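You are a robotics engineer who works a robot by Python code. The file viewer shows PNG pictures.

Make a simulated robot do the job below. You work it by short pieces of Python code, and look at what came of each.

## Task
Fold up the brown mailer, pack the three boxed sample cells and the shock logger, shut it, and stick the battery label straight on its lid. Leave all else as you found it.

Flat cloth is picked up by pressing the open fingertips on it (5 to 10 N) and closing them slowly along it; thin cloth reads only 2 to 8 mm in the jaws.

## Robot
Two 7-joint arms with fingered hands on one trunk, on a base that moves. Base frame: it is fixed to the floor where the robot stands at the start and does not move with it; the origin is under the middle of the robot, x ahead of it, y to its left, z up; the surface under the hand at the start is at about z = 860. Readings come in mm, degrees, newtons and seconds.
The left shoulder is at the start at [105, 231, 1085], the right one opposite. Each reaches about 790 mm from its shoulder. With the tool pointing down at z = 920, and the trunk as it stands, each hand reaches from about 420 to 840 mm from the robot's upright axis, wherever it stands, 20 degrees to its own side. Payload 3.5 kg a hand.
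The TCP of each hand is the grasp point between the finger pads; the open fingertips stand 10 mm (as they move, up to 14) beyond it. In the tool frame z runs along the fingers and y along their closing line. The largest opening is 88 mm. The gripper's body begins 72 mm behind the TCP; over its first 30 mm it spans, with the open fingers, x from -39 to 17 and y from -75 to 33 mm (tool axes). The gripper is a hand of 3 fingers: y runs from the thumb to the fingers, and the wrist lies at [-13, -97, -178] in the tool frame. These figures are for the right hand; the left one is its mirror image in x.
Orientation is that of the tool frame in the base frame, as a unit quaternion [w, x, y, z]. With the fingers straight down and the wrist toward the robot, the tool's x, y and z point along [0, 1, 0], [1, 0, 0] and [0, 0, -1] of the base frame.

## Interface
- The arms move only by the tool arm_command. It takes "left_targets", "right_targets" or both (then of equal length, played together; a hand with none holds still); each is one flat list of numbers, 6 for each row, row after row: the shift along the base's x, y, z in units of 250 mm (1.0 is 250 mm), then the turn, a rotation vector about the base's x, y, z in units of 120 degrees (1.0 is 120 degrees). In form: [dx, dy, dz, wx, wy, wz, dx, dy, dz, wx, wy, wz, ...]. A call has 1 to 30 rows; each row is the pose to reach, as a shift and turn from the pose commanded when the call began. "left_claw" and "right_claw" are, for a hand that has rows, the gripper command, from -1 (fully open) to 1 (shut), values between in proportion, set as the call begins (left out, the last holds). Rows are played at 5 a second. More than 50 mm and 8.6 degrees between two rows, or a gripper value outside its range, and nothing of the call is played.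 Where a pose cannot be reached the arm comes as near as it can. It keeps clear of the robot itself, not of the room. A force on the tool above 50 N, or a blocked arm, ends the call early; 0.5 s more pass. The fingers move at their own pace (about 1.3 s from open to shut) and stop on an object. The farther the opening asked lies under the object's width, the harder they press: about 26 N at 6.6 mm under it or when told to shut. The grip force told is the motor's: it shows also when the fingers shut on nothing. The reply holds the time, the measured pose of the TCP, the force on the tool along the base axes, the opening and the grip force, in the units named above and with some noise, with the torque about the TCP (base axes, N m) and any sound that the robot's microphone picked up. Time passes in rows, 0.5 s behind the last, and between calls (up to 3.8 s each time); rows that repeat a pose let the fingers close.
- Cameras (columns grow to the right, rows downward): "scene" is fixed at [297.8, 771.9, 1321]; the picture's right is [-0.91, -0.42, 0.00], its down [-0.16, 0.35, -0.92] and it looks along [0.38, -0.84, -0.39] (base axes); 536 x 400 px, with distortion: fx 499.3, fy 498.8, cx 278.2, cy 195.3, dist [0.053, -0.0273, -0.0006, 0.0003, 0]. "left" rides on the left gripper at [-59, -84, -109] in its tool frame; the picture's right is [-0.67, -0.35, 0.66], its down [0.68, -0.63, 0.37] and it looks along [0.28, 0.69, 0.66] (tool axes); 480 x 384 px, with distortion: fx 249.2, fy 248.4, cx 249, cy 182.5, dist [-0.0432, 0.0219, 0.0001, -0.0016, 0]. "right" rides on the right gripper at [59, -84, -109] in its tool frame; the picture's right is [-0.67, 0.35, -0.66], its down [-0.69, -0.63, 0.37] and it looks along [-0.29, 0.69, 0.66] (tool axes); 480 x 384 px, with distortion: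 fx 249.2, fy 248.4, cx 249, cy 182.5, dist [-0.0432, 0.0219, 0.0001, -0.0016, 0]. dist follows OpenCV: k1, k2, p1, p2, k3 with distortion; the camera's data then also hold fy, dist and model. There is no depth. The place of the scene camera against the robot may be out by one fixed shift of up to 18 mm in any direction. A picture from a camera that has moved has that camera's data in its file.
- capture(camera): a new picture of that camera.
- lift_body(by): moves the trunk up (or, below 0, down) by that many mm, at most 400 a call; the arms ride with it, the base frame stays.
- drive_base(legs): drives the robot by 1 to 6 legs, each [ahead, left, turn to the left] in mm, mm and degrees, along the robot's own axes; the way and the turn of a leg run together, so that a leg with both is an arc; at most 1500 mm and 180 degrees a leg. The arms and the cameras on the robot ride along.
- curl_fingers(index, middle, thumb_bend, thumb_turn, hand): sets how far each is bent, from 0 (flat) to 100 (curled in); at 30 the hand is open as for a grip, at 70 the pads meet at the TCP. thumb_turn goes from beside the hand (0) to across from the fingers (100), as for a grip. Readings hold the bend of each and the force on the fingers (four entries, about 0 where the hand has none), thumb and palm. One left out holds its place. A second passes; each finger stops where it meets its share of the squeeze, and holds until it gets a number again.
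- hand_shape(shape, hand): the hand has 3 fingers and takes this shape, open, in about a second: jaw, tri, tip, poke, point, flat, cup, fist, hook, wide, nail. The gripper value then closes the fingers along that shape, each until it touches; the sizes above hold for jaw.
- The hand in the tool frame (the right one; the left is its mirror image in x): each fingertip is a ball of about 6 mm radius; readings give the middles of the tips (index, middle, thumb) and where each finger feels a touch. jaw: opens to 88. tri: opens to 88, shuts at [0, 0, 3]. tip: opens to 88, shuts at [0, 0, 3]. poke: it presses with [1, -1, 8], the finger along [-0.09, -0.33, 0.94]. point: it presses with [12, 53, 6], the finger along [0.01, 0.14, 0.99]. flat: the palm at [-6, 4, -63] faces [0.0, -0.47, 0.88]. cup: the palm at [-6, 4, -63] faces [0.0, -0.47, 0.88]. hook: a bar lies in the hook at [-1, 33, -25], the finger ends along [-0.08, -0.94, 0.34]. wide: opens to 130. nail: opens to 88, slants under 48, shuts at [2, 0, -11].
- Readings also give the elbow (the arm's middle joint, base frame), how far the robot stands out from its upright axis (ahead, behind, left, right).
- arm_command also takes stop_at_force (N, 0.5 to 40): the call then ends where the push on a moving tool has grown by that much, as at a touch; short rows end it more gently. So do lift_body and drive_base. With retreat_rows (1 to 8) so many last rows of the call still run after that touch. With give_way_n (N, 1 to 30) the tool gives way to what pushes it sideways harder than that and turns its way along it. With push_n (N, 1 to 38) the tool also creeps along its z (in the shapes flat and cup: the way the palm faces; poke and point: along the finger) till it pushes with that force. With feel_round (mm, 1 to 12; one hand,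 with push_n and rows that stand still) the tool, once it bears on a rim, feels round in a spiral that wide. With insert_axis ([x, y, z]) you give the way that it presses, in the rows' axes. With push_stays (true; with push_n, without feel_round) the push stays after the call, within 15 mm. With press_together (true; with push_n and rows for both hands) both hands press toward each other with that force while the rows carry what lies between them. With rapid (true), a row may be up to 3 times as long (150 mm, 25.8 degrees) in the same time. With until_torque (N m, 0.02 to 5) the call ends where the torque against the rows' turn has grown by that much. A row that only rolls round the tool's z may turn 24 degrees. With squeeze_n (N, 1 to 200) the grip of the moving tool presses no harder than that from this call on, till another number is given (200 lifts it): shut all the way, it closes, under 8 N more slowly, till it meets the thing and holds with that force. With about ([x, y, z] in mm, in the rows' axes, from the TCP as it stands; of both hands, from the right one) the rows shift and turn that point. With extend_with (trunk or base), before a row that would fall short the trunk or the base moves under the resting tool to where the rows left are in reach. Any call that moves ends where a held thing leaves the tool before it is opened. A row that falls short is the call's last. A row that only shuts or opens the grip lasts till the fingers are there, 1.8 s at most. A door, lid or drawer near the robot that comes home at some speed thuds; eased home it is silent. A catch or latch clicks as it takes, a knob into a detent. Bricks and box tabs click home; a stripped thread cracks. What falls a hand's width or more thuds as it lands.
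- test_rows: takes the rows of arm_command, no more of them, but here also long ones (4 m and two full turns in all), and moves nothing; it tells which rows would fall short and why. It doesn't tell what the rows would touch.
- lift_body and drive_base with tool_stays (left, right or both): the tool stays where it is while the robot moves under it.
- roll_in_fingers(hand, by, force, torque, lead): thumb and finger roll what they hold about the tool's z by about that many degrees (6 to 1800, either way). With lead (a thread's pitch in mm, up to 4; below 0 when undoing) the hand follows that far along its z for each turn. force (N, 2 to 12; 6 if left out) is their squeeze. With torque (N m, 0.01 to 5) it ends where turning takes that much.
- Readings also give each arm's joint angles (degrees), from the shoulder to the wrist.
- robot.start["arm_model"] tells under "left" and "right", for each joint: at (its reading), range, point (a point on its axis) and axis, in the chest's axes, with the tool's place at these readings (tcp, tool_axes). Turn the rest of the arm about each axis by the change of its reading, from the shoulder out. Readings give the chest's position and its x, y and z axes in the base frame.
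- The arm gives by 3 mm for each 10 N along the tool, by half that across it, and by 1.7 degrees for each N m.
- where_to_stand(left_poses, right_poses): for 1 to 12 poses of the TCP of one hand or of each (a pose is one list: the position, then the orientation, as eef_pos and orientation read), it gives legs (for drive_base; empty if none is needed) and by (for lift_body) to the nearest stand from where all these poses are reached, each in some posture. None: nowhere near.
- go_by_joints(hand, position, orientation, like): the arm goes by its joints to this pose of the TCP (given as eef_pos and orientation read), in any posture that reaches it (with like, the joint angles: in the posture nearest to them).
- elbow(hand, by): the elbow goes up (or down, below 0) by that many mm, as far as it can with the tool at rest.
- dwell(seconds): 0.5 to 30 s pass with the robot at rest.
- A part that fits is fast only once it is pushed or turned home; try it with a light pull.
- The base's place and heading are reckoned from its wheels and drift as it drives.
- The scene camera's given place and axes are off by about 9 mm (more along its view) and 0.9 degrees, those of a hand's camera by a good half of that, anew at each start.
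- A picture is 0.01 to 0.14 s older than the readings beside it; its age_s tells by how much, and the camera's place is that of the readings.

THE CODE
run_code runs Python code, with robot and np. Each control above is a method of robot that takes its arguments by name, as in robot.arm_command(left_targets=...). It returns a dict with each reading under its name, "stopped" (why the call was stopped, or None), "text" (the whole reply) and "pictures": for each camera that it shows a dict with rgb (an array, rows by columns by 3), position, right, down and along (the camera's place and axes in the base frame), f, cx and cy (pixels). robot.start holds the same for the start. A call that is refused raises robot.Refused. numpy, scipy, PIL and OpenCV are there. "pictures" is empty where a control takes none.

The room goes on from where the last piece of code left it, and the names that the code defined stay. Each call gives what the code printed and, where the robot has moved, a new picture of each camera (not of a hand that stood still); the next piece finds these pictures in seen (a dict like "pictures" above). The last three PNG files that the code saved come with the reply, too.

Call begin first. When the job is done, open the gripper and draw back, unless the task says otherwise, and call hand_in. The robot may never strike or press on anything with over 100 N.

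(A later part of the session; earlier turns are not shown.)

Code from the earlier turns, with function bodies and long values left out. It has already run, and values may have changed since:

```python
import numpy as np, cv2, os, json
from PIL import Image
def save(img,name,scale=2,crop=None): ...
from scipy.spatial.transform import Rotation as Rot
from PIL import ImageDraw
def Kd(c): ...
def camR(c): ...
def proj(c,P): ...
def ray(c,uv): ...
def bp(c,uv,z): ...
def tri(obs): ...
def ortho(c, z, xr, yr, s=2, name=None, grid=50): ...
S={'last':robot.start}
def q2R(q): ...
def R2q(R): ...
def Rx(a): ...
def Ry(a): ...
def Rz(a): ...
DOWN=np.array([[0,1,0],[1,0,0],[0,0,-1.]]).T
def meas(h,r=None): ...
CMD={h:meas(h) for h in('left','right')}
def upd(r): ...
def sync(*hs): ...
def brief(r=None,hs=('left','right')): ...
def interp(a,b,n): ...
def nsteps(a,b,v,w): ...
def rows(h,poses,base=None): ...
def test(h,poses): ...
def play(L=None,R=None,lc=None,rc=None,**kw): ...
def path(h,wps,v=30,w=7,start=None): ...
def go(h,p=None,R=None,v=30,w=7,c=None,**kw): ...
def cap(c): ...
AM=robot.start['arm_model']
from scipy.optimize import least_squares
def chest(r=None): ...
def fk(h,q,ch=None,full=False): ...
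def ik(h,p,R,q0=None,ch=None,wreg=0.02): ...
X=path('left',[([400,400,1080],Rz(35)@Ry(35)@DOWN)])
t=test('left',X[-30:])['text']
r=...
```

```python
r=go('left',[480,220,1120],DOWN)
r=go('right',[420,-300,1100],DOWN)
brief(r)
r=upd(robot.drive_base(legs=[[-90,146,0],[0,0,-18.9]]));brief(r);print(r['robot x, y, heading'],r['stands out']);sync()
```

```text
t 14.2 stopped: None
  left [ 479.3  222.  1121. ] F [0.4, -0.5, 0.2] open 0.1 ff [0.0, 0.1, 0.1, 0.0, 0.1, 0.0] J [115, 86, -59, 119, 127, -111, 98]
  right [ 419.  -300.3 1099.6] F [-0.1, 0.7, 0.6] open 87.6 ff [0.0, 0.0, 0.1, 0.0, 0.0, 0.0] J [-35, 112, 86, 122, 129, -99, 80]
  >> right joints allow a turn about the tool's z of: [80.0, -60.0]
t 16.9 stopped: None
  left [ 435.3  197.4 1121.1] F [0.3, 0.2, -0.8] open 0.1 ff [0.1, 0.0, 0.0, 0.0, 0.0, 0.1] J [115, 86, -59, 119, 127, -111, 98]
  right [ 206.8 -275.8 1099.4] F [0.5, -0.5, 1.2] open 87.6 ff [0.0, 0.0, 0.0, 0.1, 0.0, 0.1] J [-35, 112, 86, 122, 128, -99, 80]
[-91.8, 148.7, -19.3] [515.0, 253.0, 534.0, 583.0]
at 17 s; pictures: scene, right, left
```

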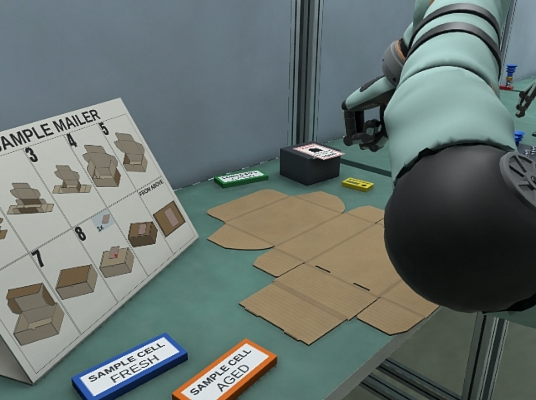

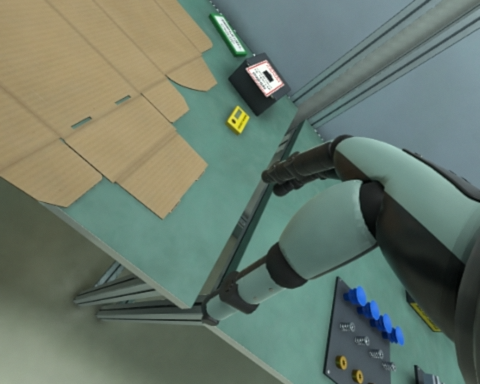

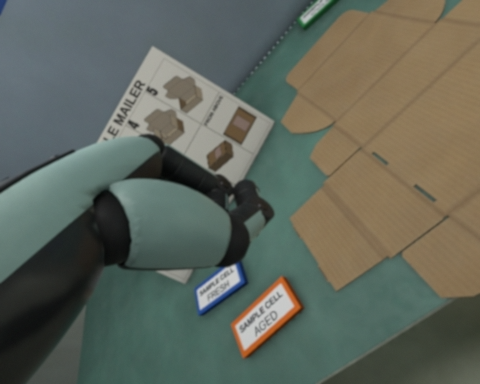

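```python
TO=np.array([445.,-45,860]);TR=Rz(-18.9)
def toT(p): return (np.asarray(p,float)-TO)@TR
def toB(p): return np.asarray(p,float)@TR.T+TO
def meas(h,r=None):
    r=r or S['last']; return toT(r[h+'_eef_pos']),TR.T@q2R(r[h+'_orientation'])
def rows(h,poses,base=None):
    p0,R0=base or CMD[h]; o=[]
    for p,R in poses:
        o+=list(TR@(p-p0)/250)+list(TR@np.degrees(Rot.from_matrix(R@R0.T).as_rotvec())/120)
    return [float(x) for x in o]
def chest(r=None):
    r=r or S['last']; return toT(r['chest position']),TR.T@np.array(r['chest axes'],float).T
def force(h,r=None):
    r=r or S['last']; return np.array(r[h+'_contact_force'])@TR
def tips(h,r=None):
    r=r or S['last'];p,R=meas(h,r);return np.array(r[h+'_fingertips'])@R.T+p
def brief(r=None,hs=('left','right'),J=True):
    r=r or S['last']
    print('t',r['time'],'stopped:',r['stopped'])
    for h in hs:
        print(' ',h,np.round(meas(h,r)[0],1),'F',np.round(force(h,r),1),'open',r[h+'_opening'],'ff',r[h+'_finger forces'],('J %s'%np.round(r[h+'_joint angles']).astype(int).tolist()) if J else '')
    for l in r['text'].split('\n'):
        k=l.split(':')[0]
        if not(k.startswith('left_') or k.startswith('right_') or 'joints allow' in k or k in('time','trunk travel left (down, up)','robot x, y, heading','stands out','chest position','chest axes')) and l.strip(): print('  >>',l)
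CORR={k:np.zeros(6) for k in('left','right','scene')}
def camT(c,name,corr=None):
    d=dict(c);d['name']=name;d['raw']=c
    R=camR(c)@TR; p=toT(c['position'])
    x=CORR[name] if corr is None else corr
    p=p+R.T@x[:3];R=Rot.from_rotvec(np.radians(x[3:])).as_matrix()@R
    d['position']=p;d['right'],d['down'],d['along']=R
    return d
def cap(n,avg=1):
    cs=[upd(robot.capture(camera=n))['pictures'][n] for i in range(avg)]
    c=dict(cs[-1])
    if avg>1:
        c['rgb']=np.mean([x['rgb'].astype(float) for x in cs],0).round().astype(np.uint8)
        for k in('position','right','down','along'): c[k]=np.mean([x[k] for x in cs],0)
    return camT(c,n)
sync();print(CMD, chest())
V=[]
V.append(cap('left',3));V.append(cap('right',3))
def go2(l=None,r=None,v=30,w=7,**kw):
    a=(np.array(l[0],float),l[1]) if l else CMD['left'];b=(np.array(r[0],float),r[1]) if r else CMD['right']
    n=max(nsteps(CMD['left'],a,v,w),nsteps(CMD['right'],b,v,w))
    return play(L=interp(CMD['left'],a,n) if l else None,R=interp(CMD['right'],b,n) if r else None,**kw)
for l,r_ in [(([-60,150,200],Ry(15)@DOWN),([-60,-150,200],Ry(15)@DOWN)),
             (([80,140,200],Rz(-20)@Ry(20)@DOWN),([80,-140,200],Rz(20)@Ry(20)@DOWN)),
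             (([-100,200,120],Rz(-25)@Ry(-5)@DOWN),([-100,-200,120],Rz(25)@Ry(-5)@DOWN))]:
    r=go2(l,r_);brief(r)
    robot.dwell(seconds=0.5)
    V.append(cap('left',3));V.append(cap('right',3))
im=np.vstack([np.hstack([V[2+2*i+j]['rgb'] for i in range(3)]) for j in range(2)]);save(im,'a.png',1)
```

```text
{'left': (array([-87.69461015, 226.18909202, 261.1       ]), array([[ 0.00276474,  0.99998427,  0.00487924],
       [ 0.99999011, -0.0027477 , -0.00349693],
       [-0.00348347,  0.00488886, -0.99998198]])), 'right': (array([-150.59739235, -295.51362983,  239.4       ]), array([[ 3.91797985e-03,  9.99982581e-01, -4.41448262e-03],
       [ 9.99992087e-01, -3.91489662e-03,  7.06860130e-04],
       [ 6.89565574e-04, -4.41721715e-03, -9.99990006e-01]]))} (array([-522.83207124,    7.23569525,  208.1       ]), array([[ 0.96979729,  0.00674634,  0.24376959],
       [-0.00651714,  0.99999989, -0.00162647],
       [-0.2438    ,  0.        ,  0.9698    ]]))
!! right off by [ -7.6 -10.    4.9] 1.4
t 18.6 stopped: None
  left [-59.8 150.6 200.2] F [ 0.2  0.4 -0.8] open 0.1 ff [0.0, 0.0, 0.0, 0.0, 0.1, 0.0] J [115, 67, -68, 106, 131, -114, 104]
  right [ -67.6 -160.   204.9] F [-0.3  0.6  0.1] open 87.6 ff [0.0, 0.0, 0.0, 0.0, 0.0, 0.0] J [-44, 146, 85, 98, 133, -96, 86]
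  >> right hand out of reach, approached as far as the arm can: row 6 (row 6: joint 2 at its end (1 is at the shoulder); short by 13.0 mm and 1.0 degrees)
!! left off by [-110.9    8.1   -0.6] 16.4
!! right off by [-149.1  -19.5    4.6] 21.0
t 20.5 stopped: None
  left [-30.9 148.1 199.4] F [ 0.4 -0.1 -0.2] open 0.1 ff [0.0, 0.1, 0.0, 0.1, 0.1, 0.0] J [113, 63, -66, 98, 130, -114, 95]
  right [ -69.1 -159.5  204.6] F [-1.3  0.6  0.2] open 87.6 ff [0.1, 0.1, 0.2, 0.0, 0.1, 0.1] J [-47, 146, 89, 98, 132, -98, 87]
  >> right hand out of reach, approached as far as the arm can: row 1 (row 1: joint 2 at its end (1 is at the shoulder); short by 27.0 mm and 4.0 degrees)
!! left off by [-56.6 -11.3  24.4] 17.9
!! right off by [-92.5  -1.5  32. ] 21.3
t 23.2 stopped: None
  left [-156.6  188.7  144.4] F [ 0.8 -0.1 -0.2] open 0.1 ff [0.1, 0.0, 0.1, 0.1, 0.0, 0.0] J [84, 88, -38, 144, 113, -98, 104]
  right [-192.5 -201.5  152. ] F [ 0.8  0.6 -1.1] open 87.6 ff [0.1, 0.1, 0.1, 0.1, 0.1, 0.0] J [-50, 115, 92, 144, 108, -80, 97]
  >> left hand out of reach, approached as far as the arm can: row 5 (row 5: joint 4 at its end (1 is at the shoulder); short by 4.0 mm and 0.0 degrees)
  >> right hand out of reach, approached as far as the arm can: row 5 (row 5: joint 4 at its end (1 is at the shoulder); short by 6.0 mm and 1.0 degrees)
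at 24 s; pictures: scene, right, left, a.png
```

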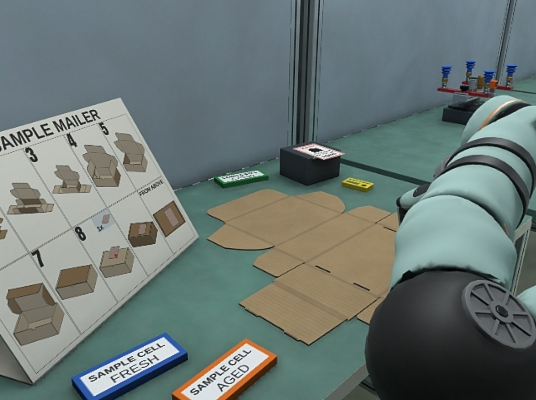

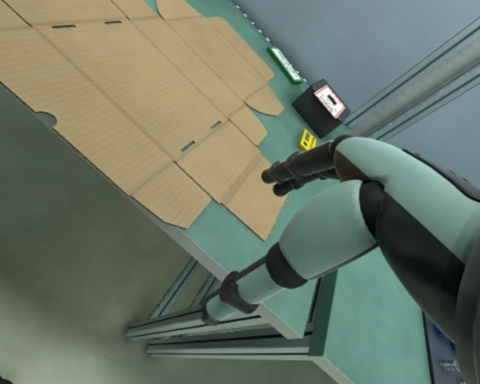

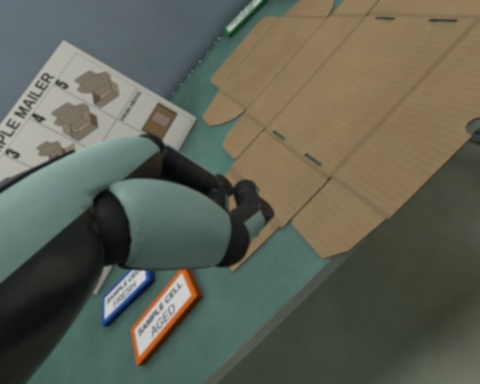

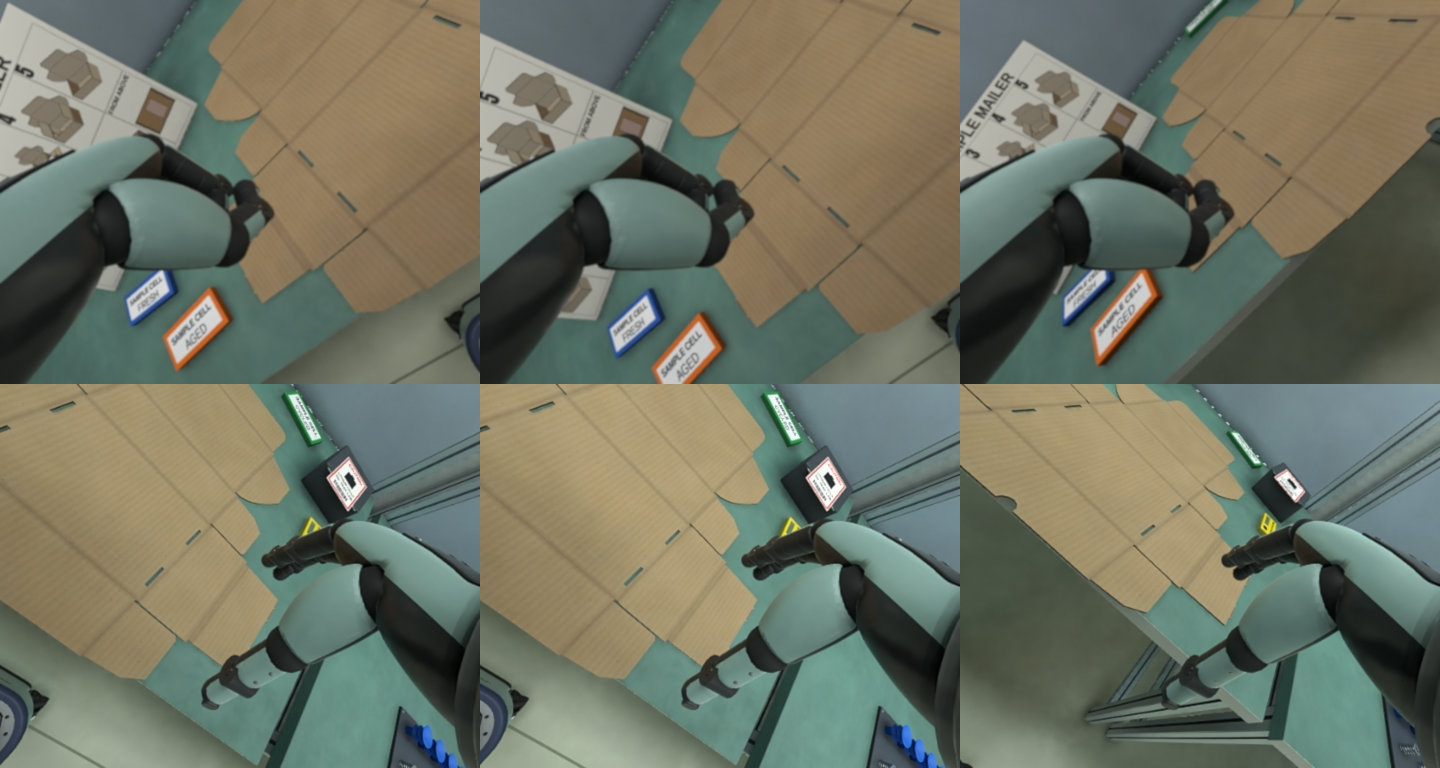

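```python
class Short(Exception): pass
def play(L=None,R=None,lc=None,rc=None,check=True,**kw):
    n=max(len(L or []),len(R or []))
    if L: L=list(L)+[L[-1]]*(n-len(L))
    if R: R=list(R)+[R[-1]]*(n-len(R))
    for i in range(0,n,30):
        a={}
        if L:a['left_targets']=rows('left',L[i:i+30])
        if R:a['right_targets']=rows('right',R[i:i+30])
        if check:
            t=robot.test_rows(**a)['text']
            if 'fall short' in t or 'every row is in reach' not in t:
                print(t);raise Short('test')
        a.update(kw)
        if L and lc is not None:a['left_claw']=float(lc)
        if R and rc is not None:a['right_claw']=float(rc)
        r=upd(robot.arm_command(**a))
        short='out of reach' in r['text']
        for h,X in(('left',L),('right',R)):
            if X:
                tgt=X[i:i+30][-1]
                if r['stopped'] or short or 'push_n' in kw or 'give_way_n' in kw: CMD[h]=meas(h)
                else:
                    CMD[h]=tgt
                    m=meas(h); e=np.linalg.norm(m[0]-tgt[0]); ea=np.degrees(Rot.from_matrix(m[1]@tgt[1].T).magnitude())
                    if e>4 or ea>2.5: print('!!',h,'off by',np.round(m[0]-tgt[0],1),round(ea,1))
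        if short: brief(r);raise Short('played')
        if r['stopped']:
            print('STOPPED',r['stopped'])
            if 'stop_at_force' not in kw: brief(r);raise Short('stopped')
            break
    return r
sync()
r=upd(robot.lift_body(by=180));sync();brief(r);print(chest(),r['trunk travel left (down, up)'])
```

```text
Traceback (most recent call last):
  File "code11", line 34, in <module>
    sync()
    ~~~~^^
  File "code3", line 18, in sync
    for h in (hs or ('left','right')): CMD[h]=meas(h)
                                              ~~~~^^^
  File "code10", line 6, in meas
    r=r or S['last']; return toT(r[h+'_eef_pos']),TR.T@q2R(r[h+'_orientation'])
                                 ~^^^^^^^^^^^^^^
KeyError: 'left_eef_pos'
at 24 s; pictures: none, as the robot has not moved
```

```python
print(S['last'].keys())
def upd(r):
    d=dict(S['last']);d.update(r);S['last']=d;return d
r=upd(robot.dwell(seconds=0.5));print(r.keys())
r=upd(robot.lift_body(by=180));sync();brief(r);print(chest(),r['trunk travel left (down, up)'])
```

```text
dict_keys(['stopped', 'text', 'taken', 'pictures'])
dict_keys(['stopped', 'text', 'taken', 'pictures', 'time', 'left_eef_pos', 'left_orientation', 'left_contact_force', 'left_mean force', 'left_torque', 'left_opening', 'left_gripper_force', 'left_shape', 'left_bend', 'left_finger forces', 'left_fingertips', 'left_joint angles', 'left_elbow', 'right_eef_pos', 'right_orientation', 'right_contact_force', 'right_mean force', 'right_torque', 'right_opening', 'right_gripper_force', 'right_shape', 'right_bend', 'right_finger forces', 'right_fingertips', 'right_joint angles', 'right_elbow', 'trunk travel left (down, up)', 'robot x, y, heading', 'stands out', 'chest position', 'chest axes'])
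t 26.9 stopped: None
  left [-156.   190.5  324.1] F [ 0.   0.  -0.6] open 0.1 ff [0.0, 0.1, 0.0, 0.0, 0.0, 0.1] J [79, 81, -55, 133, 101, -89, 95]
  right [-190.2 -201.2  329.1] F [-0.3  0.1 -0.3] open 87.6 ff [0.1, 0.0, 0.0, 0.0, 0.0, 0.1] J [-14, 137, 30, 134, 101, -44, 85]
(array([-582.67220053,    8.20467739,  396.1       ]), array([[ 9.99013716e-01,  6.01929975e-03,  4.40837785e-02],
       [-6.02699982e-03,  9.99962368e-01, -2.16642924e-05],
       [-4.41000000e-02, -3.00000000e-04,  9.99000000e-01]])) [-331.0, 124.0]
at 27 s; pictures: scene, right, left
```

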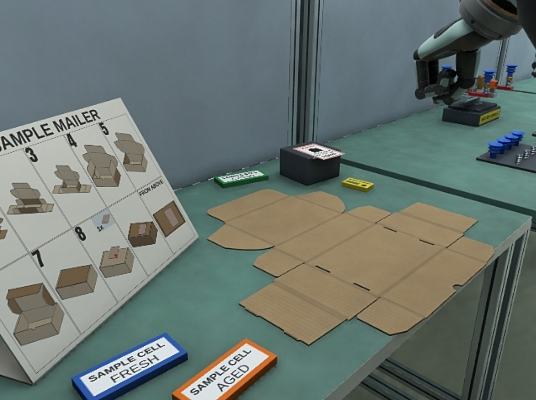

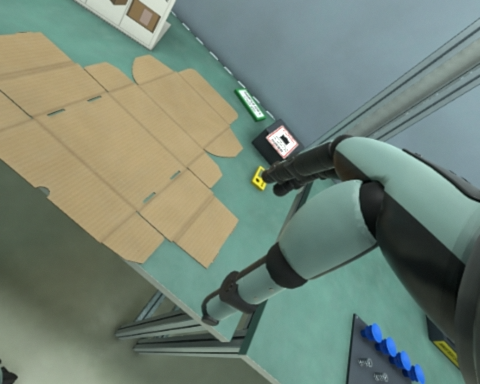

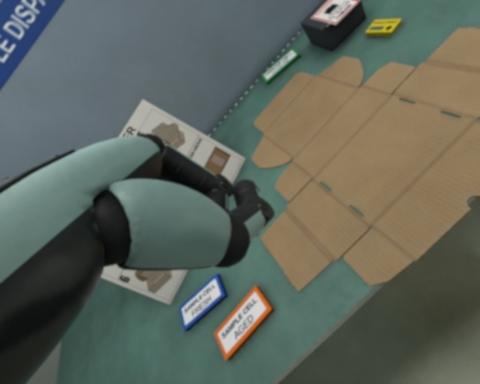

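```python
V.append(cap('left',3));V.append(cap('right',3));SC0=cap('scene',6)
def gbj(h,p,R,like=None):
    a=dict(hand=h,position=[float(x) for x in toB(p)],orientation=R2q(TR@R))
    if like is not None:a['like']=[float(x) for x in like]
    r=upd(robot.go_by_joints(**a));sync()
    if r['stopped']: brief(r);raise Short('gbj')
    return r
for h,s in(('left',1),('right',-1)):
    q,e=ik(h,np.array([-60,s*200,230.]),DOWN,[60,50,-30,100,90,-70,60]);print(h,np.round(q),e,np.round(fk(h,q,full=True)[2][3]))
    r=gbj(h,[-60,s*200,230.],DOWN,q);brief(r,(h,));print(toT(r[h+'_elbow']))
```

```text
left [  60.   58.  -47.  113.   82. -102.   93.] 0.012622054354581412 [-309.  450.  352.]
t 28.1 stopped: None
  left [-60.  198.5 229.6] F [-0.5  0.   0.6] open 0.1 ff [0.0, 0.0, 0.0, 0.0, 0.0, 0.1] J [61, 60, -48, 114, 83, -101, 93]
[-313.17050952  451.92393383  357.9       ]
right [ 59.  60. -45. 112.  82. -99.  89.] 0.011206327289613252 [-323. -440.  351.]
t 30.6 stopped: None
  right [ -60.2 -198.5  230.5] F [ 0.4 -0.2  0.3] open 87.5 ff [0.0, 0.0, 0.0, 0.0, 0.0, 0.1] J [60, 60, -46, 114, 82, -100, 91]
[-319.01824791 -444.50066085  353.1       ]
at 31 s; pictures: scene, right, left
```

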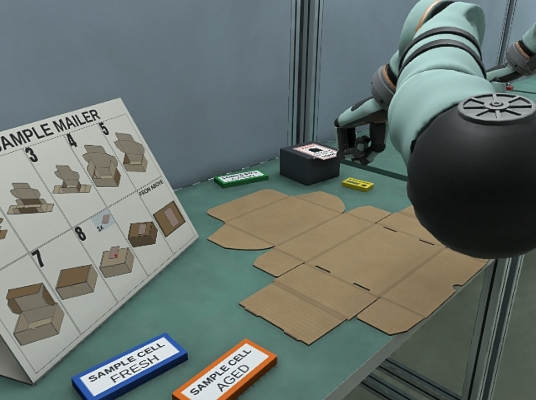

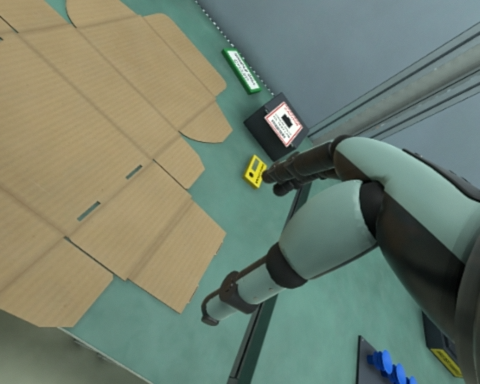

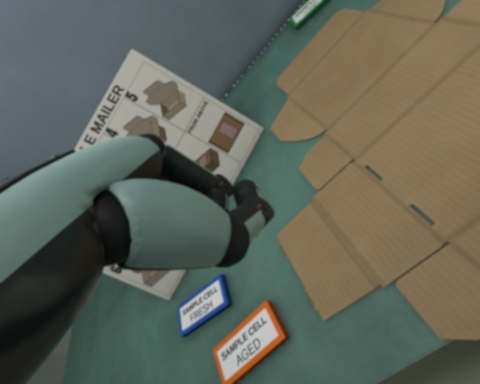

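```python
V.append(cap('left',3));V.append(cap('right',3))
for l,r_ in [(([60,170,200],Rz(-35)@Ry(10)@DOWN),([60,-170,200],Rz(35)@Ry(10)@DOWN)),
             (([-10,200,150],Rz(-65)@Ry(0)@DOWN),([-10,-200,150],Rz(65)@Ry(0)@DOWN)),
             (([-90,130,130],Rz(-30)@Ry(0)@DOWN),([-90,-130,130],Rz(30)@Ry(0)@DOWN))]:
    r=go2(l,r_);brief(r)
    robot.dwell(seconds=0.5)
    V.append(cap('left',3));V.append(cap('right',3))
print(len(V))
im=np.vstack([np.hstack([V[-6+2*i+j]['rgb'] for i in range(3)]) for j in range(2)]);save(im,'a.png',1)
ortho(V[9],3,(-200,430),(-330,330),2,'b.png');
```

```text
t 33.1 stopped: None
  left [ 60.3 171.3 203.3] F [ 0.8 -0.5 -0.6] open 0.1 ff [0.0, 0.0, 0.1, 0.1, 0.0, 0.1] J [72, 37, -45, 61, 96, -89, 23]
  right [  60.4 -170.9  200.1] F [-0.2  0.3 -0.8] open 87.5 ff [0.0, 0.0, 0.1, 0.0, 0.0, 0.0] J [71, 37, -44, 60, 96, -89, 20]
t 35.2 stopped: None
  left [-11.1 200.7 150.3] F [ 0.6  0.3 -0.1] open 0.1 ff [0.0, 0.0, 0.1, 0.0, 0.1, 0.1] J [52, 46, -34, 78, 108, -84, -12]
  right [  -9.2 -200.8  150.9] F [-0.3  0.2  0.2] open 87.5 ff [0.0, 0.0, 0.1, 0.0, 0.0, 0.0] J [52, 45, -33, 76, 110, -86, -15]
t 37.3 stopped: None
  left [-92.3 130.  129.2] F [ 0.1  0.4 -0.6] open 0.1 ff [0.1, 0.0, 0.1, 0.0, 0.1, 0.1] J [44, 47, -44, 113, 69, -84, 57]
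  right [ -91.1 -130.7  129.4] F [-0.3 -0.7  0.1] open 87.5 ff [0.0, 0.0, 0.0, 0.0, 0.1, 0.1] J [43, 48, -42, 112, 71, -84, 54]
18
at 38 s; pictures: scene, right, left, a.png, b.png
```

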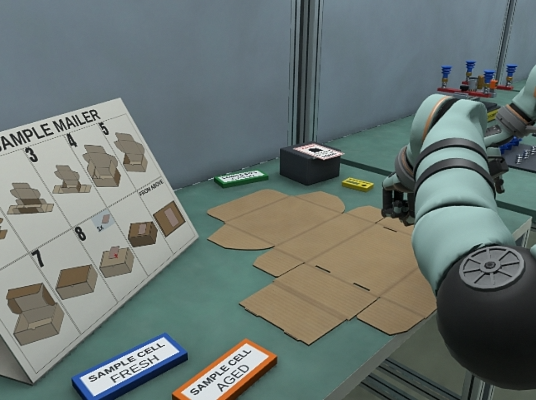

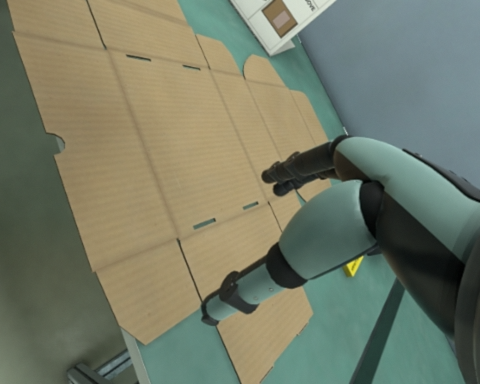

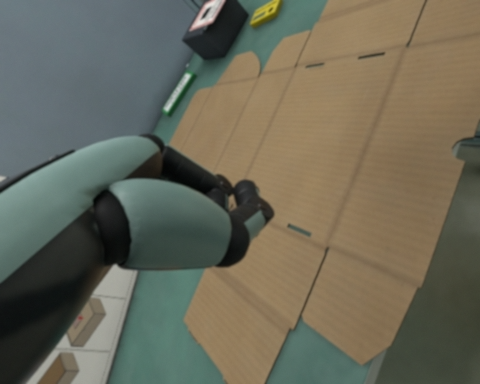

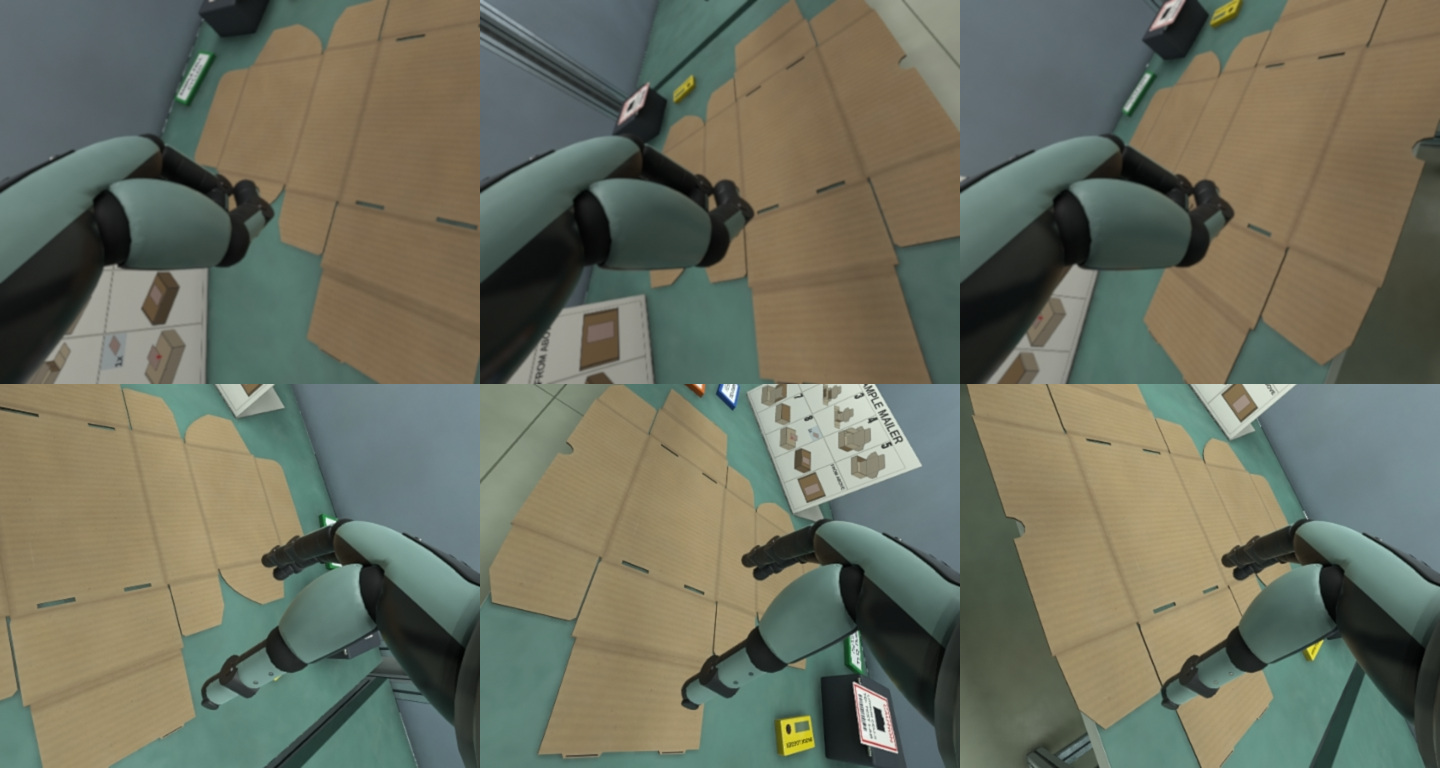

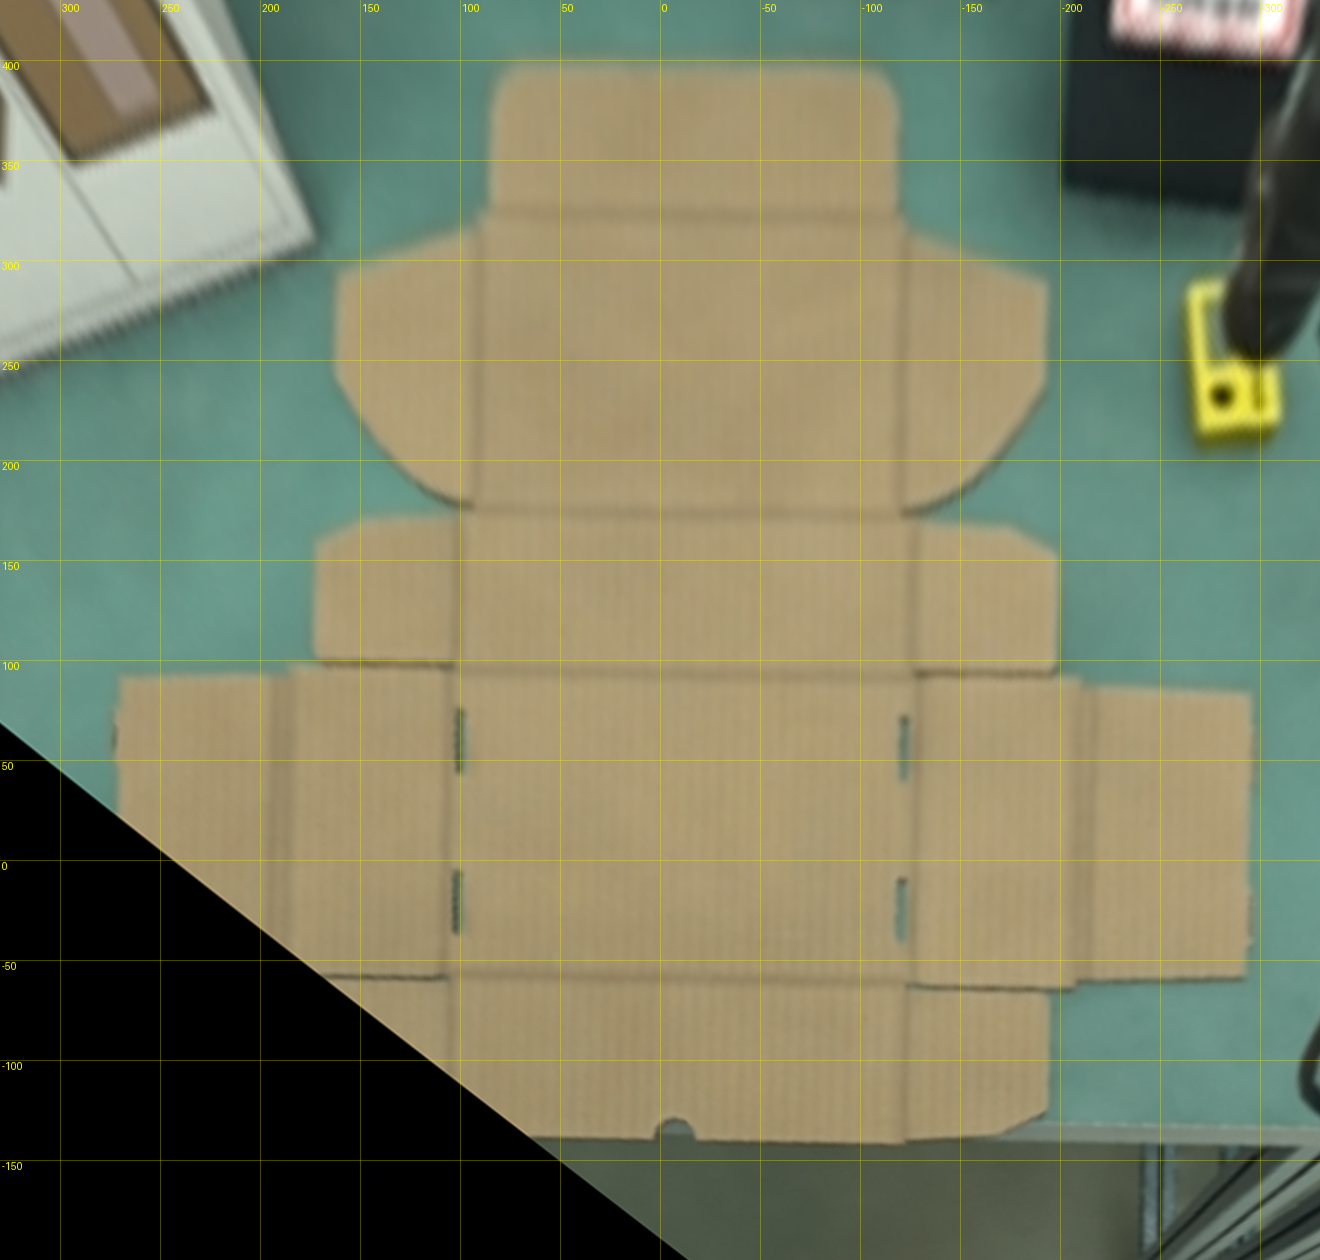

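```python
from scipy.ndimage import map_coordinates, gaussian_filter1d
G=dict(D=76.5,W=117,Fh=79,Ec=114,El=186,So=197,Si=205,Se=282,Bt=157,Lt=306,Tt=381,Lw=106,Dw=178,Tw=102.5,Iw=72,Sl=111,Sa=40,Ow=78)
def feats(g):
    F=[] # (p0,p1,normal,type) type 0 crease, 1 outer edge
    D=g['D']
    F+=[((-D,-95),(-D,95),(1,0),0),((D,-95),(D,95),(1,0),0),((g['Bt'],-90),(g['Bt'],90),(1,0),0),((g['Lt'],-85),(g['Lt'],85),(1,0),0),((g['Tt'],-75),(g['Tt'],75),(1,0),1)]
    for s in(1,-1):
        F+=[((-D-g['Fh'],s*20),(-D-g['Fh'],s*100),(-1,0),1),
            ((-D-65,s*g['Ec']),(-D-12,s*g['Ec']),(0,s),0),((D+12,s*g['Ec']),(D+65,s*g['Ec']),(0,s),0),
            ((-D-55,s*g['El']),(-D-15,s*g['El']),(0,s),1),((D+15,s*g['El']),(D+55,s*g['El']),(0,s),1),
            ((-15,s*g['W']),(15,s*g['W']),(0,s),0),
            ((-15,s*g['Se']),(15,s*g['Se']),(0,s),1),
            ((-g['Iw'],s*215),(-g['Iw'],s*272),(-1,0),1),((g['Iw'],s*215),(g['Iw'],s*272),(1,0),1),
            ((175,s*g['Lw']),(290,s*g['Lw']),(0,s),0),((232,s*g['Dw']),(265,s*g['Dw']),(0,s),1),((318,s*g['Tw']),(355,s*g['Tw']),(0,s),1),
            ((g['Sa']-10,s*g['Sl']),(g['Sa']+10,s*g['Sl']),(0,s),2),((-g['Sa']-10,s*g['Sl']),(-g['Sa']+10,s*g['Sl']),(0,s),2)]
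    return F
def fpts(g,pose):
    o=[];nn=[];ty=[]
    for p0,p1,n,t in feats(g):
        k=max(2,int(np.hypot(*(np.subtract(*feats0[len(ty_len)][:2])))/15)) if False else 4
        for a in np.linspace(0,1,k):
            o.append(np.r_[np.array(p0)*(1-a)+np.array(p1)*a,0]);nn.append(np.r_[n,0]);ty.append(t)
    R=Rz(pose[3]);return np.array(o)@R.T+pose[:3],np.array(nn)@R.T,np.array(ty)
def measure(c,pts,nn,ty,rng):
    img=c['rgb'].astype(float);out=[]
    ts=np.arange(-rng-5,rng+5.01,0.25)
    for i,(p,n,t) in enumerate(zip(pts,nn,ty)):
        tg=np.array([-n[1],n[0],0])
        Q=p+ts[:,None,None]*n+np.linspace(-4,4,5)[None,:,None]*tg
        uv=proj(c,Q)
        if uv.min()<3 or uv[...,0].max()>img.shape[1]-4 or uv[...,1].max()>img.shape[0]-4: continue
        pr=np.stack([map_coordinates(img[...,k],[uv[...,1],uv[...,0]],order=1).mean(1) for k in range(3)],-1)
        br=(pr[:,0]>pr[:,1]*1.04)&(pr[:,0]>85)&(pr[:,0]>pr[:,2]*1.15)
        r=gaussian_filter1d(pr[:,0],3)
        if t==0:
            if br.mean()<0.97: continue
            d=gaussian_filter1d(pr[:,0],7,order=2,mode='nearest');k=np.argmax(d[20:-20])+20
            if (r[k-18]+r[k+18])/2-r[k]<3 or k in(20,len(ts)-21): continue
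        elif t==2:
            if not(br[:4].all() and br[-4:].all()): continue
            k=np.argmin(gaussian_filter1d(pr[:,0],6)[12:-12])+12
            if r[0]-r[k]<25: continue
            w=np.clip(min(r[k-12],r[k+12],r[0])-r,0,None)*(abs(ts-ts[k])<4)
            if w.sum()<1e-3: continue
        else:
            d=np.gradient(r);k=np.argmin(d[20:-20])+20
            if not br[k-18:k-12].all() or br[k+16:k+20].any() or r[k-16]-r[k+16]<25 or r[k+19]<35: continue
        out.append((i,proj(c,p+ts[k]*n)))
    return out
views=[(v['raw'],v['name']) for i,v in enumerate(V) if i!=5]+[(SC0['raw'],'scene')]
keys=[k for k in G if k not in('So','Si','Ow')]
x=np.r_[17.5,-10.5,3,-1.0,[G[k] for k in keys],np.zeros(18)]
def unpack(x):
    g=dict(G);g.update(zip(keys,x[4:4+len(keys)]));c=x[-18:]
    return x[:4],g,{'left':c[:6],'right':c[6:12],'scene':c[12:]}
# rough scene init from hand-picked points
sp=np.array([[925,1033],[720,912],[1255,607],[1433,663],[622,718],[1033,630]])[:4]/3-0.33
pp=np.array([[-72,282,0],[72,282,0],[72,-282,0],[-72,-282,0]])@Rz(-1).T+[17.5,-10.5,3]
s=least_squares(lambda c:np.r_[(proj(camT(SC0['raw'],'scene',c),pp)-sp).ravel(),c[:3]/20,c[3:]/2],np.zeros(6));x[-6:]=s.x;print(s.x,s.fun[:8])
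for it,rng in enumerate([7,5,4,3]):
    pose,g,C=unpack(x);pts,nn,ty=fpts(g,pose)
    obs=[]
    for c,n in views:
        m=measure(camT(c,n,C[n]),pts,nn,ty,rng)
        obs.append((np.array([a for a,b in m]),np.array([b for a,b in m])))
    def res(x,sep=False):
        pose,g,C=unpack(x);pts,nn,ty=fpts(g,pose);o=[]
        for (c,n),(ii,uv) in zip(views,obs):
            cc=camT(c,n,C[n]);q=bp(cc,uv,pose[2]);o.append(((q-pts[ii])*nn[ii]).sum(1))
        if sep: return o
        return np.r_[np.concatenate(o),C['left'][:3]/3,C['right'][:3]/3,C['scene'][:3]/10]
    s=least_squares(res,x,loss='soft_l1',f_scale=0.7,x_scale='jac');x=s.x
    print(it,[(len(o),round(float(np.median(abs(o))),2)) for o in res(x,True)])
pose,g,C=unpack(x);print(pose.round(2),{k:round(float(v),1) for k,v in g.items()},{k:v.round(2) for k,v in C.items()})
```

```text
[ 5.08102034 -8.69351244 -7.96341608 -0.31849245 -0.62260743 -0.40282436] [-0.0342851   0.20098213  0.07070778 -0.31414786 -0.60541326  0.31860906
  0.53653426 -0.22436826]
0 [(3, 1.03), (59, 0.46), (7, 1.15), (73, 0.36), (10, 0.27), (7, 0.38), (82, 0.52), (8, 0.78), (96, 0.22), (3, 0.96), (74, 0.37), (16, 1.08), (72, 0.62), (16, 1.27), (26, 0.61), (9, 1.6), (79, 0.33), (101, 0.24)]
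1 [(52, 3.15), (52, 0.42), (45, 1.99), (63, 0.5), (44, 1.97), (52, 3.24), (66, 0.67), (81, 2.83), (82, 0.47), (50, 2.13), (68, 0.36), (51, 2.08), (59, 0.34), (47, 1.68), (63, 2.03), (41, 0.95), (63, 0.69), (92, 0.45)]
2 [(57, 2.25), (52, 0.5), (53, 1.75), (63, 0.5), (58, 1.25), (59, 1.5), (67, 0.75), (89, 2.5), (82, 0.5), (66, 1.5), (68, 0.25), (57, 1.5), (60, 0.25), (63, 1.5), (63, 2.0), (61, 0.5), (66, 0.75), (92, 0.5)]
3 [(54, 2.25), (52, 0.5), (49, 1.75), (63, 0.5), (56, 1.25), (49, 1.25), (67, 0.75), (80, 2.5), (82, 0.5), (59, 1.5), (68, 0.25), (54, 1.5), (60, 0.25), (62, 1.5), (54, 1.37), (62, 0.5), (66, 0.75), (92, 0.5)]
[10.74 -1.1   1.2  -0.65] {'D': 76.6, 'W': 119.1, 'Fh': 81.5, 'Ec': 115.7, 'El': 188.8, 'So': 197.0, 'Si': 205.0, 'Se': 287.2, 'Bt': 157.2, 'Lt': 306.8, 'Tt': 382.8, 'Lw': 108.1, 'Dw': 180.1, 'Tw': 103.8, 'Iw': 73.0, 'Sl': 112.3, 'Sa': -870702443.9, 'Ow': 78.0} {'left': array([-3.36,  0.84, 13.43, -1.2 , -1.1 , -0.17]), 'right': array([-1.9 ,  0.39, -6.42, -0.21,  0.61,  0.05]), 'scene': array([-14.29,   8.48,  -2.12,  -0.6 ,  -1.7 ,   0.42])}
at 38 s; pictures: none, as the robot has not moved
```

```python
a=ortho(V[8],3,(-200,430),(-330,330),1.2,'t1.png');b=ortho(V[14],3,(-200,430),(-330,330),1.2,'t2.png')
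Image.fromarray(np.hstack([np.array(Image.open('t1.png')),np.array(Image.open('t2.png'))])).save('a.png');os.remove('t1.png');os.remove('t2.png')
```

```text
at 38 s; pictures: a.png
```

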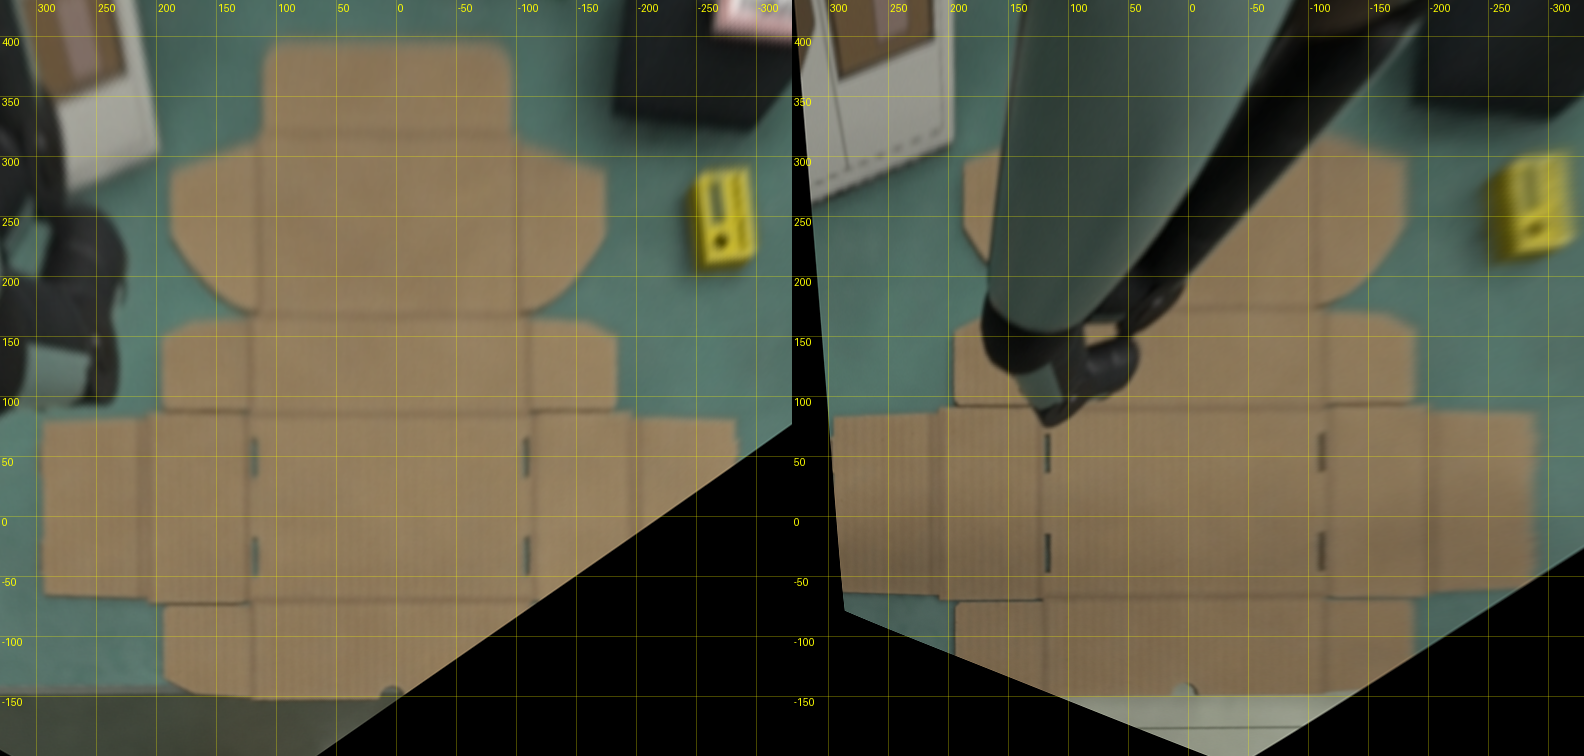

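```python
G.update({k:float(v) for k,v in g.items() if k!='Sa'})
keys=[k for k in G if k not in('So','Si','Ow','Sa')]
x=np.r_[10,0,1.2,-0.6,[G[k] for k in keys],np.zeros(6),C['right'],C['scene']]
for it,rng in enumerate([8,7,5,4,3,3]):
    pose,g,C=unpack(x);pts,nn,ty=fpts(g,pose)
    obs=[]
    for c,n in views:
        m=measure(camT(c,n,C[n]),pts,nn,ty,rng)
        obs.append((np.array([a for a,b in m]),np.array([b for a,b in m])))
    s=least_squares(res,x,loss='soft_l1',f_scale=0.7,x_scale='jac');x=s.x
    if it in(0,5):print(it,[(len(o),round(float(np.median(abs(o))),2)) for o in res(x,True)])
pose,g,C=unpack(x);print(pose.round(2),{k:round(float(v),1) for k,v in g.items()},{k:v.round(2) for k,v in C.items()})
```

```text
0 [(69, 0.38), (60, 0.45), (65, 0.8), (73, 0.53), (69, 0.44), (82, 0.45), (83, 0.5), (96, 0.92), (97, 0.28), (68, 0.55), (76, 0.26), (75, 0.53), (74, 0.37), (78, 0.39), (79, 0.73), (71, 0.64), (78, 0.91), (108, 0.27)]
5 [(73, 0.27), (60, 0.48), (65, 0.75), (75, 0.52), (69, 0.25), (80, 0.49), (83, 0.51), (105, 0.76), (98, 0.25), (74, 0.53), (76, 0.26), (72, 0.49), (75, 0.29), (78, 0.49), (83, 0.75), (73, 0.75), (80, 0.96), (108, 0.25)]
[ 9.38 -1.1   1.86 -0.85] {'D': 76.4, 'W': 118.3, 'Fh': 81.0, 'Ec': 114.9, 'El': 187.3, 'So': 197.0, 'Si': 205.0, 'Se': 285.3, 'Bt': 157.0, 'Lt': 305.8, 'Tt': 381.7, 'Lw': 106.8, 'Dw': 178.7, 'Tw': 102.4, 'Iw': 72.5, 'Sl': 112.0, 'Sa': 40.0, 'Ow': 78.0} {'left': array([-1.66, -0.4 , 13.73, -1.  , -0.85, -0.46]), 'right': array([-3.6 , -0.02, -6.73, -0.11,  0.55, -0.01]), 'scene': array([-14.62,   8.46,   1.62,  -0.61,  -1.85,   0.35])}
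at 38 s; pictures: none, as the robot has not moved
```

```python
CORR.update(C);G=g;BP=pose.copy()
SC0=camT(SC0['raw'],'scene');V=[camT(v['raw'],v['name']) for v in V]
r=go2(([-90,330,250],Rz(0)@DOWN),([-90,-200,200],DOWN))
r=go('left',[-90,410,260],Rz(40)@DOWN);brief(r,('left',))
def toolview(c,h,s=2.0,yr=(-130,110),zr=(-150,30),x=0):
    p,R=meas(h)
    ys=np.arange(yr[1],yr[0],-1/s);zs=np.arange(zr[0],zr[1],1/s)
    Z,Y=np.meshgrid(zs,ys,indexing='ij')
    uv=proj(c,np.stack([np.full_like(Y,x),Y,Z],-1)@R.T+p).astype(np.float32)
    I=Image.fromarray(cv2.remap(c['rgb'],uv[...,0],uv[...,1],cv2.INTER_CUBIC));D=ImageDraw.Draw(I,'RGBA')
    for y in range(-200,200,50):
        D.line([((yr[1]-y)*s,0),((yr[1]-y)*s,I.height)],fill=(255,255,0,80));D.text(((yr[1]-y)*s+2,2),str(y),fill=(255,255,0,255))
        D.line([(0,(y-zr[0])*s),(I.width,(y-zr[0])*s)],fill=(255,255,0,80));D.text((2,(y-zr[0])*s),str(y),fill=(255,255,0,255))
    for t in S['last'][h+'_fingertips']:
        u,v=proj(c,R@np.array(t)+p); 
        a,b=(yr[1]-t[1])*s,(t[2]-zr[0])*s;D.ellipse([a-2,b-2,a+2,b+2],fill=(255,0,0,255))
    return np.array(I)
ims=[]
def shape(h,s): return upd(robot.hand_shape(shape=s,hand=h))
def claw(h,c,n=1,**kw):
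    X=[CMD[h]]*n
    return play(L=X,lc=c,check=False,**kw) if h=='left' else play(R=X,rc=c,check=False,**kw)
for sh,cl in [('jaw',None),('jaw',1),('nail',0.3),('nail',1),('point',None),('poke',None),('flat',None),('wide',None),('hook',None)]:
    r=shape('left',sh)
    if cl is not None: r=claw('left',cl)
    print(sh,cl,r['left_fingertips'],r['left_bend'],r['left_opening'])
    ims.append(toolview(cap('scene'),'left'))
save(np.vstack([np.hstack(ims[i:i+3]) for i in(0,3,6)]),'a.png',1)
```

```text
t 42.2 stopped: None
  left [-89.5 410.1 259.9] F [ 0.4 -0.7  0.2] open 0.1 ff [0.1, 0.0, 0.0, 0.0, 0.1, 0.1] J [48, 82, -35, 113, 92, -111, 115]
jaw None [[-5.6, 46.8, 2.6], [9.3, 46.3, 3.8], [-2.2, -46.2, 1.4]] [32.0, 33.0, 34.0, 97.0] 81.4
jaw 1 [[-6.0, 36.0, 4.6], [9.0, 2.8, 3.9], [0.1, -3.1, 3.8]] [42.0, 71.0, 73.0, 100.0] 11.0
nail 0.3 [[-1.5, 20.4, -11.5], [7.3, -2.9, -40.2], [-1.7, -23.1, -12.6]] [68.0, 93.0, 44.0, 100.0] 31.5
nail 1 [[-3.6, 3.0, -9.8], [7.9, -3.5, -39.8], [-2.5, -5.9, -11.1]] [76.0, 93.0, 55.0, 100.0] 0.0
point None [[-11.0, 54.0, -1.6], [8.3, -7.1, -43.1], [-15.2, 28.7, -23.0]] [27.0, 96.0, 100.0, 69.0] 0.0
poke None [[-2.0, 3.4, 2.9], [7.2, -2.5, -36.0], [-9.2, 1.6, -33.3]] [70.0, 91.0, 100.0, 94.0] 0.0
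flat None [[-8.2, 76.0, -13.5], [9.4, 83.8, -11.4], [-36.7, 44.1, -39.3]] [5.0, 4.0, 76.0, 25.0] 80.8
wide None [[-6.5, 71.1, -12.2], [8.7, 71.0, -10.6], [-8.0, -64.4, -7.4]] [13.0, 15.0, 2.0, 78.0] 108.8
hook None [[-6.5, 30.0, -12.2], [9.3, 34.4, -7.7], [-41.4, 40.7, -35.5]] [56.0, 48.0, 76.0, 18.0] 39.9
at 63 s; pictures: scene, right, left, a.png
```

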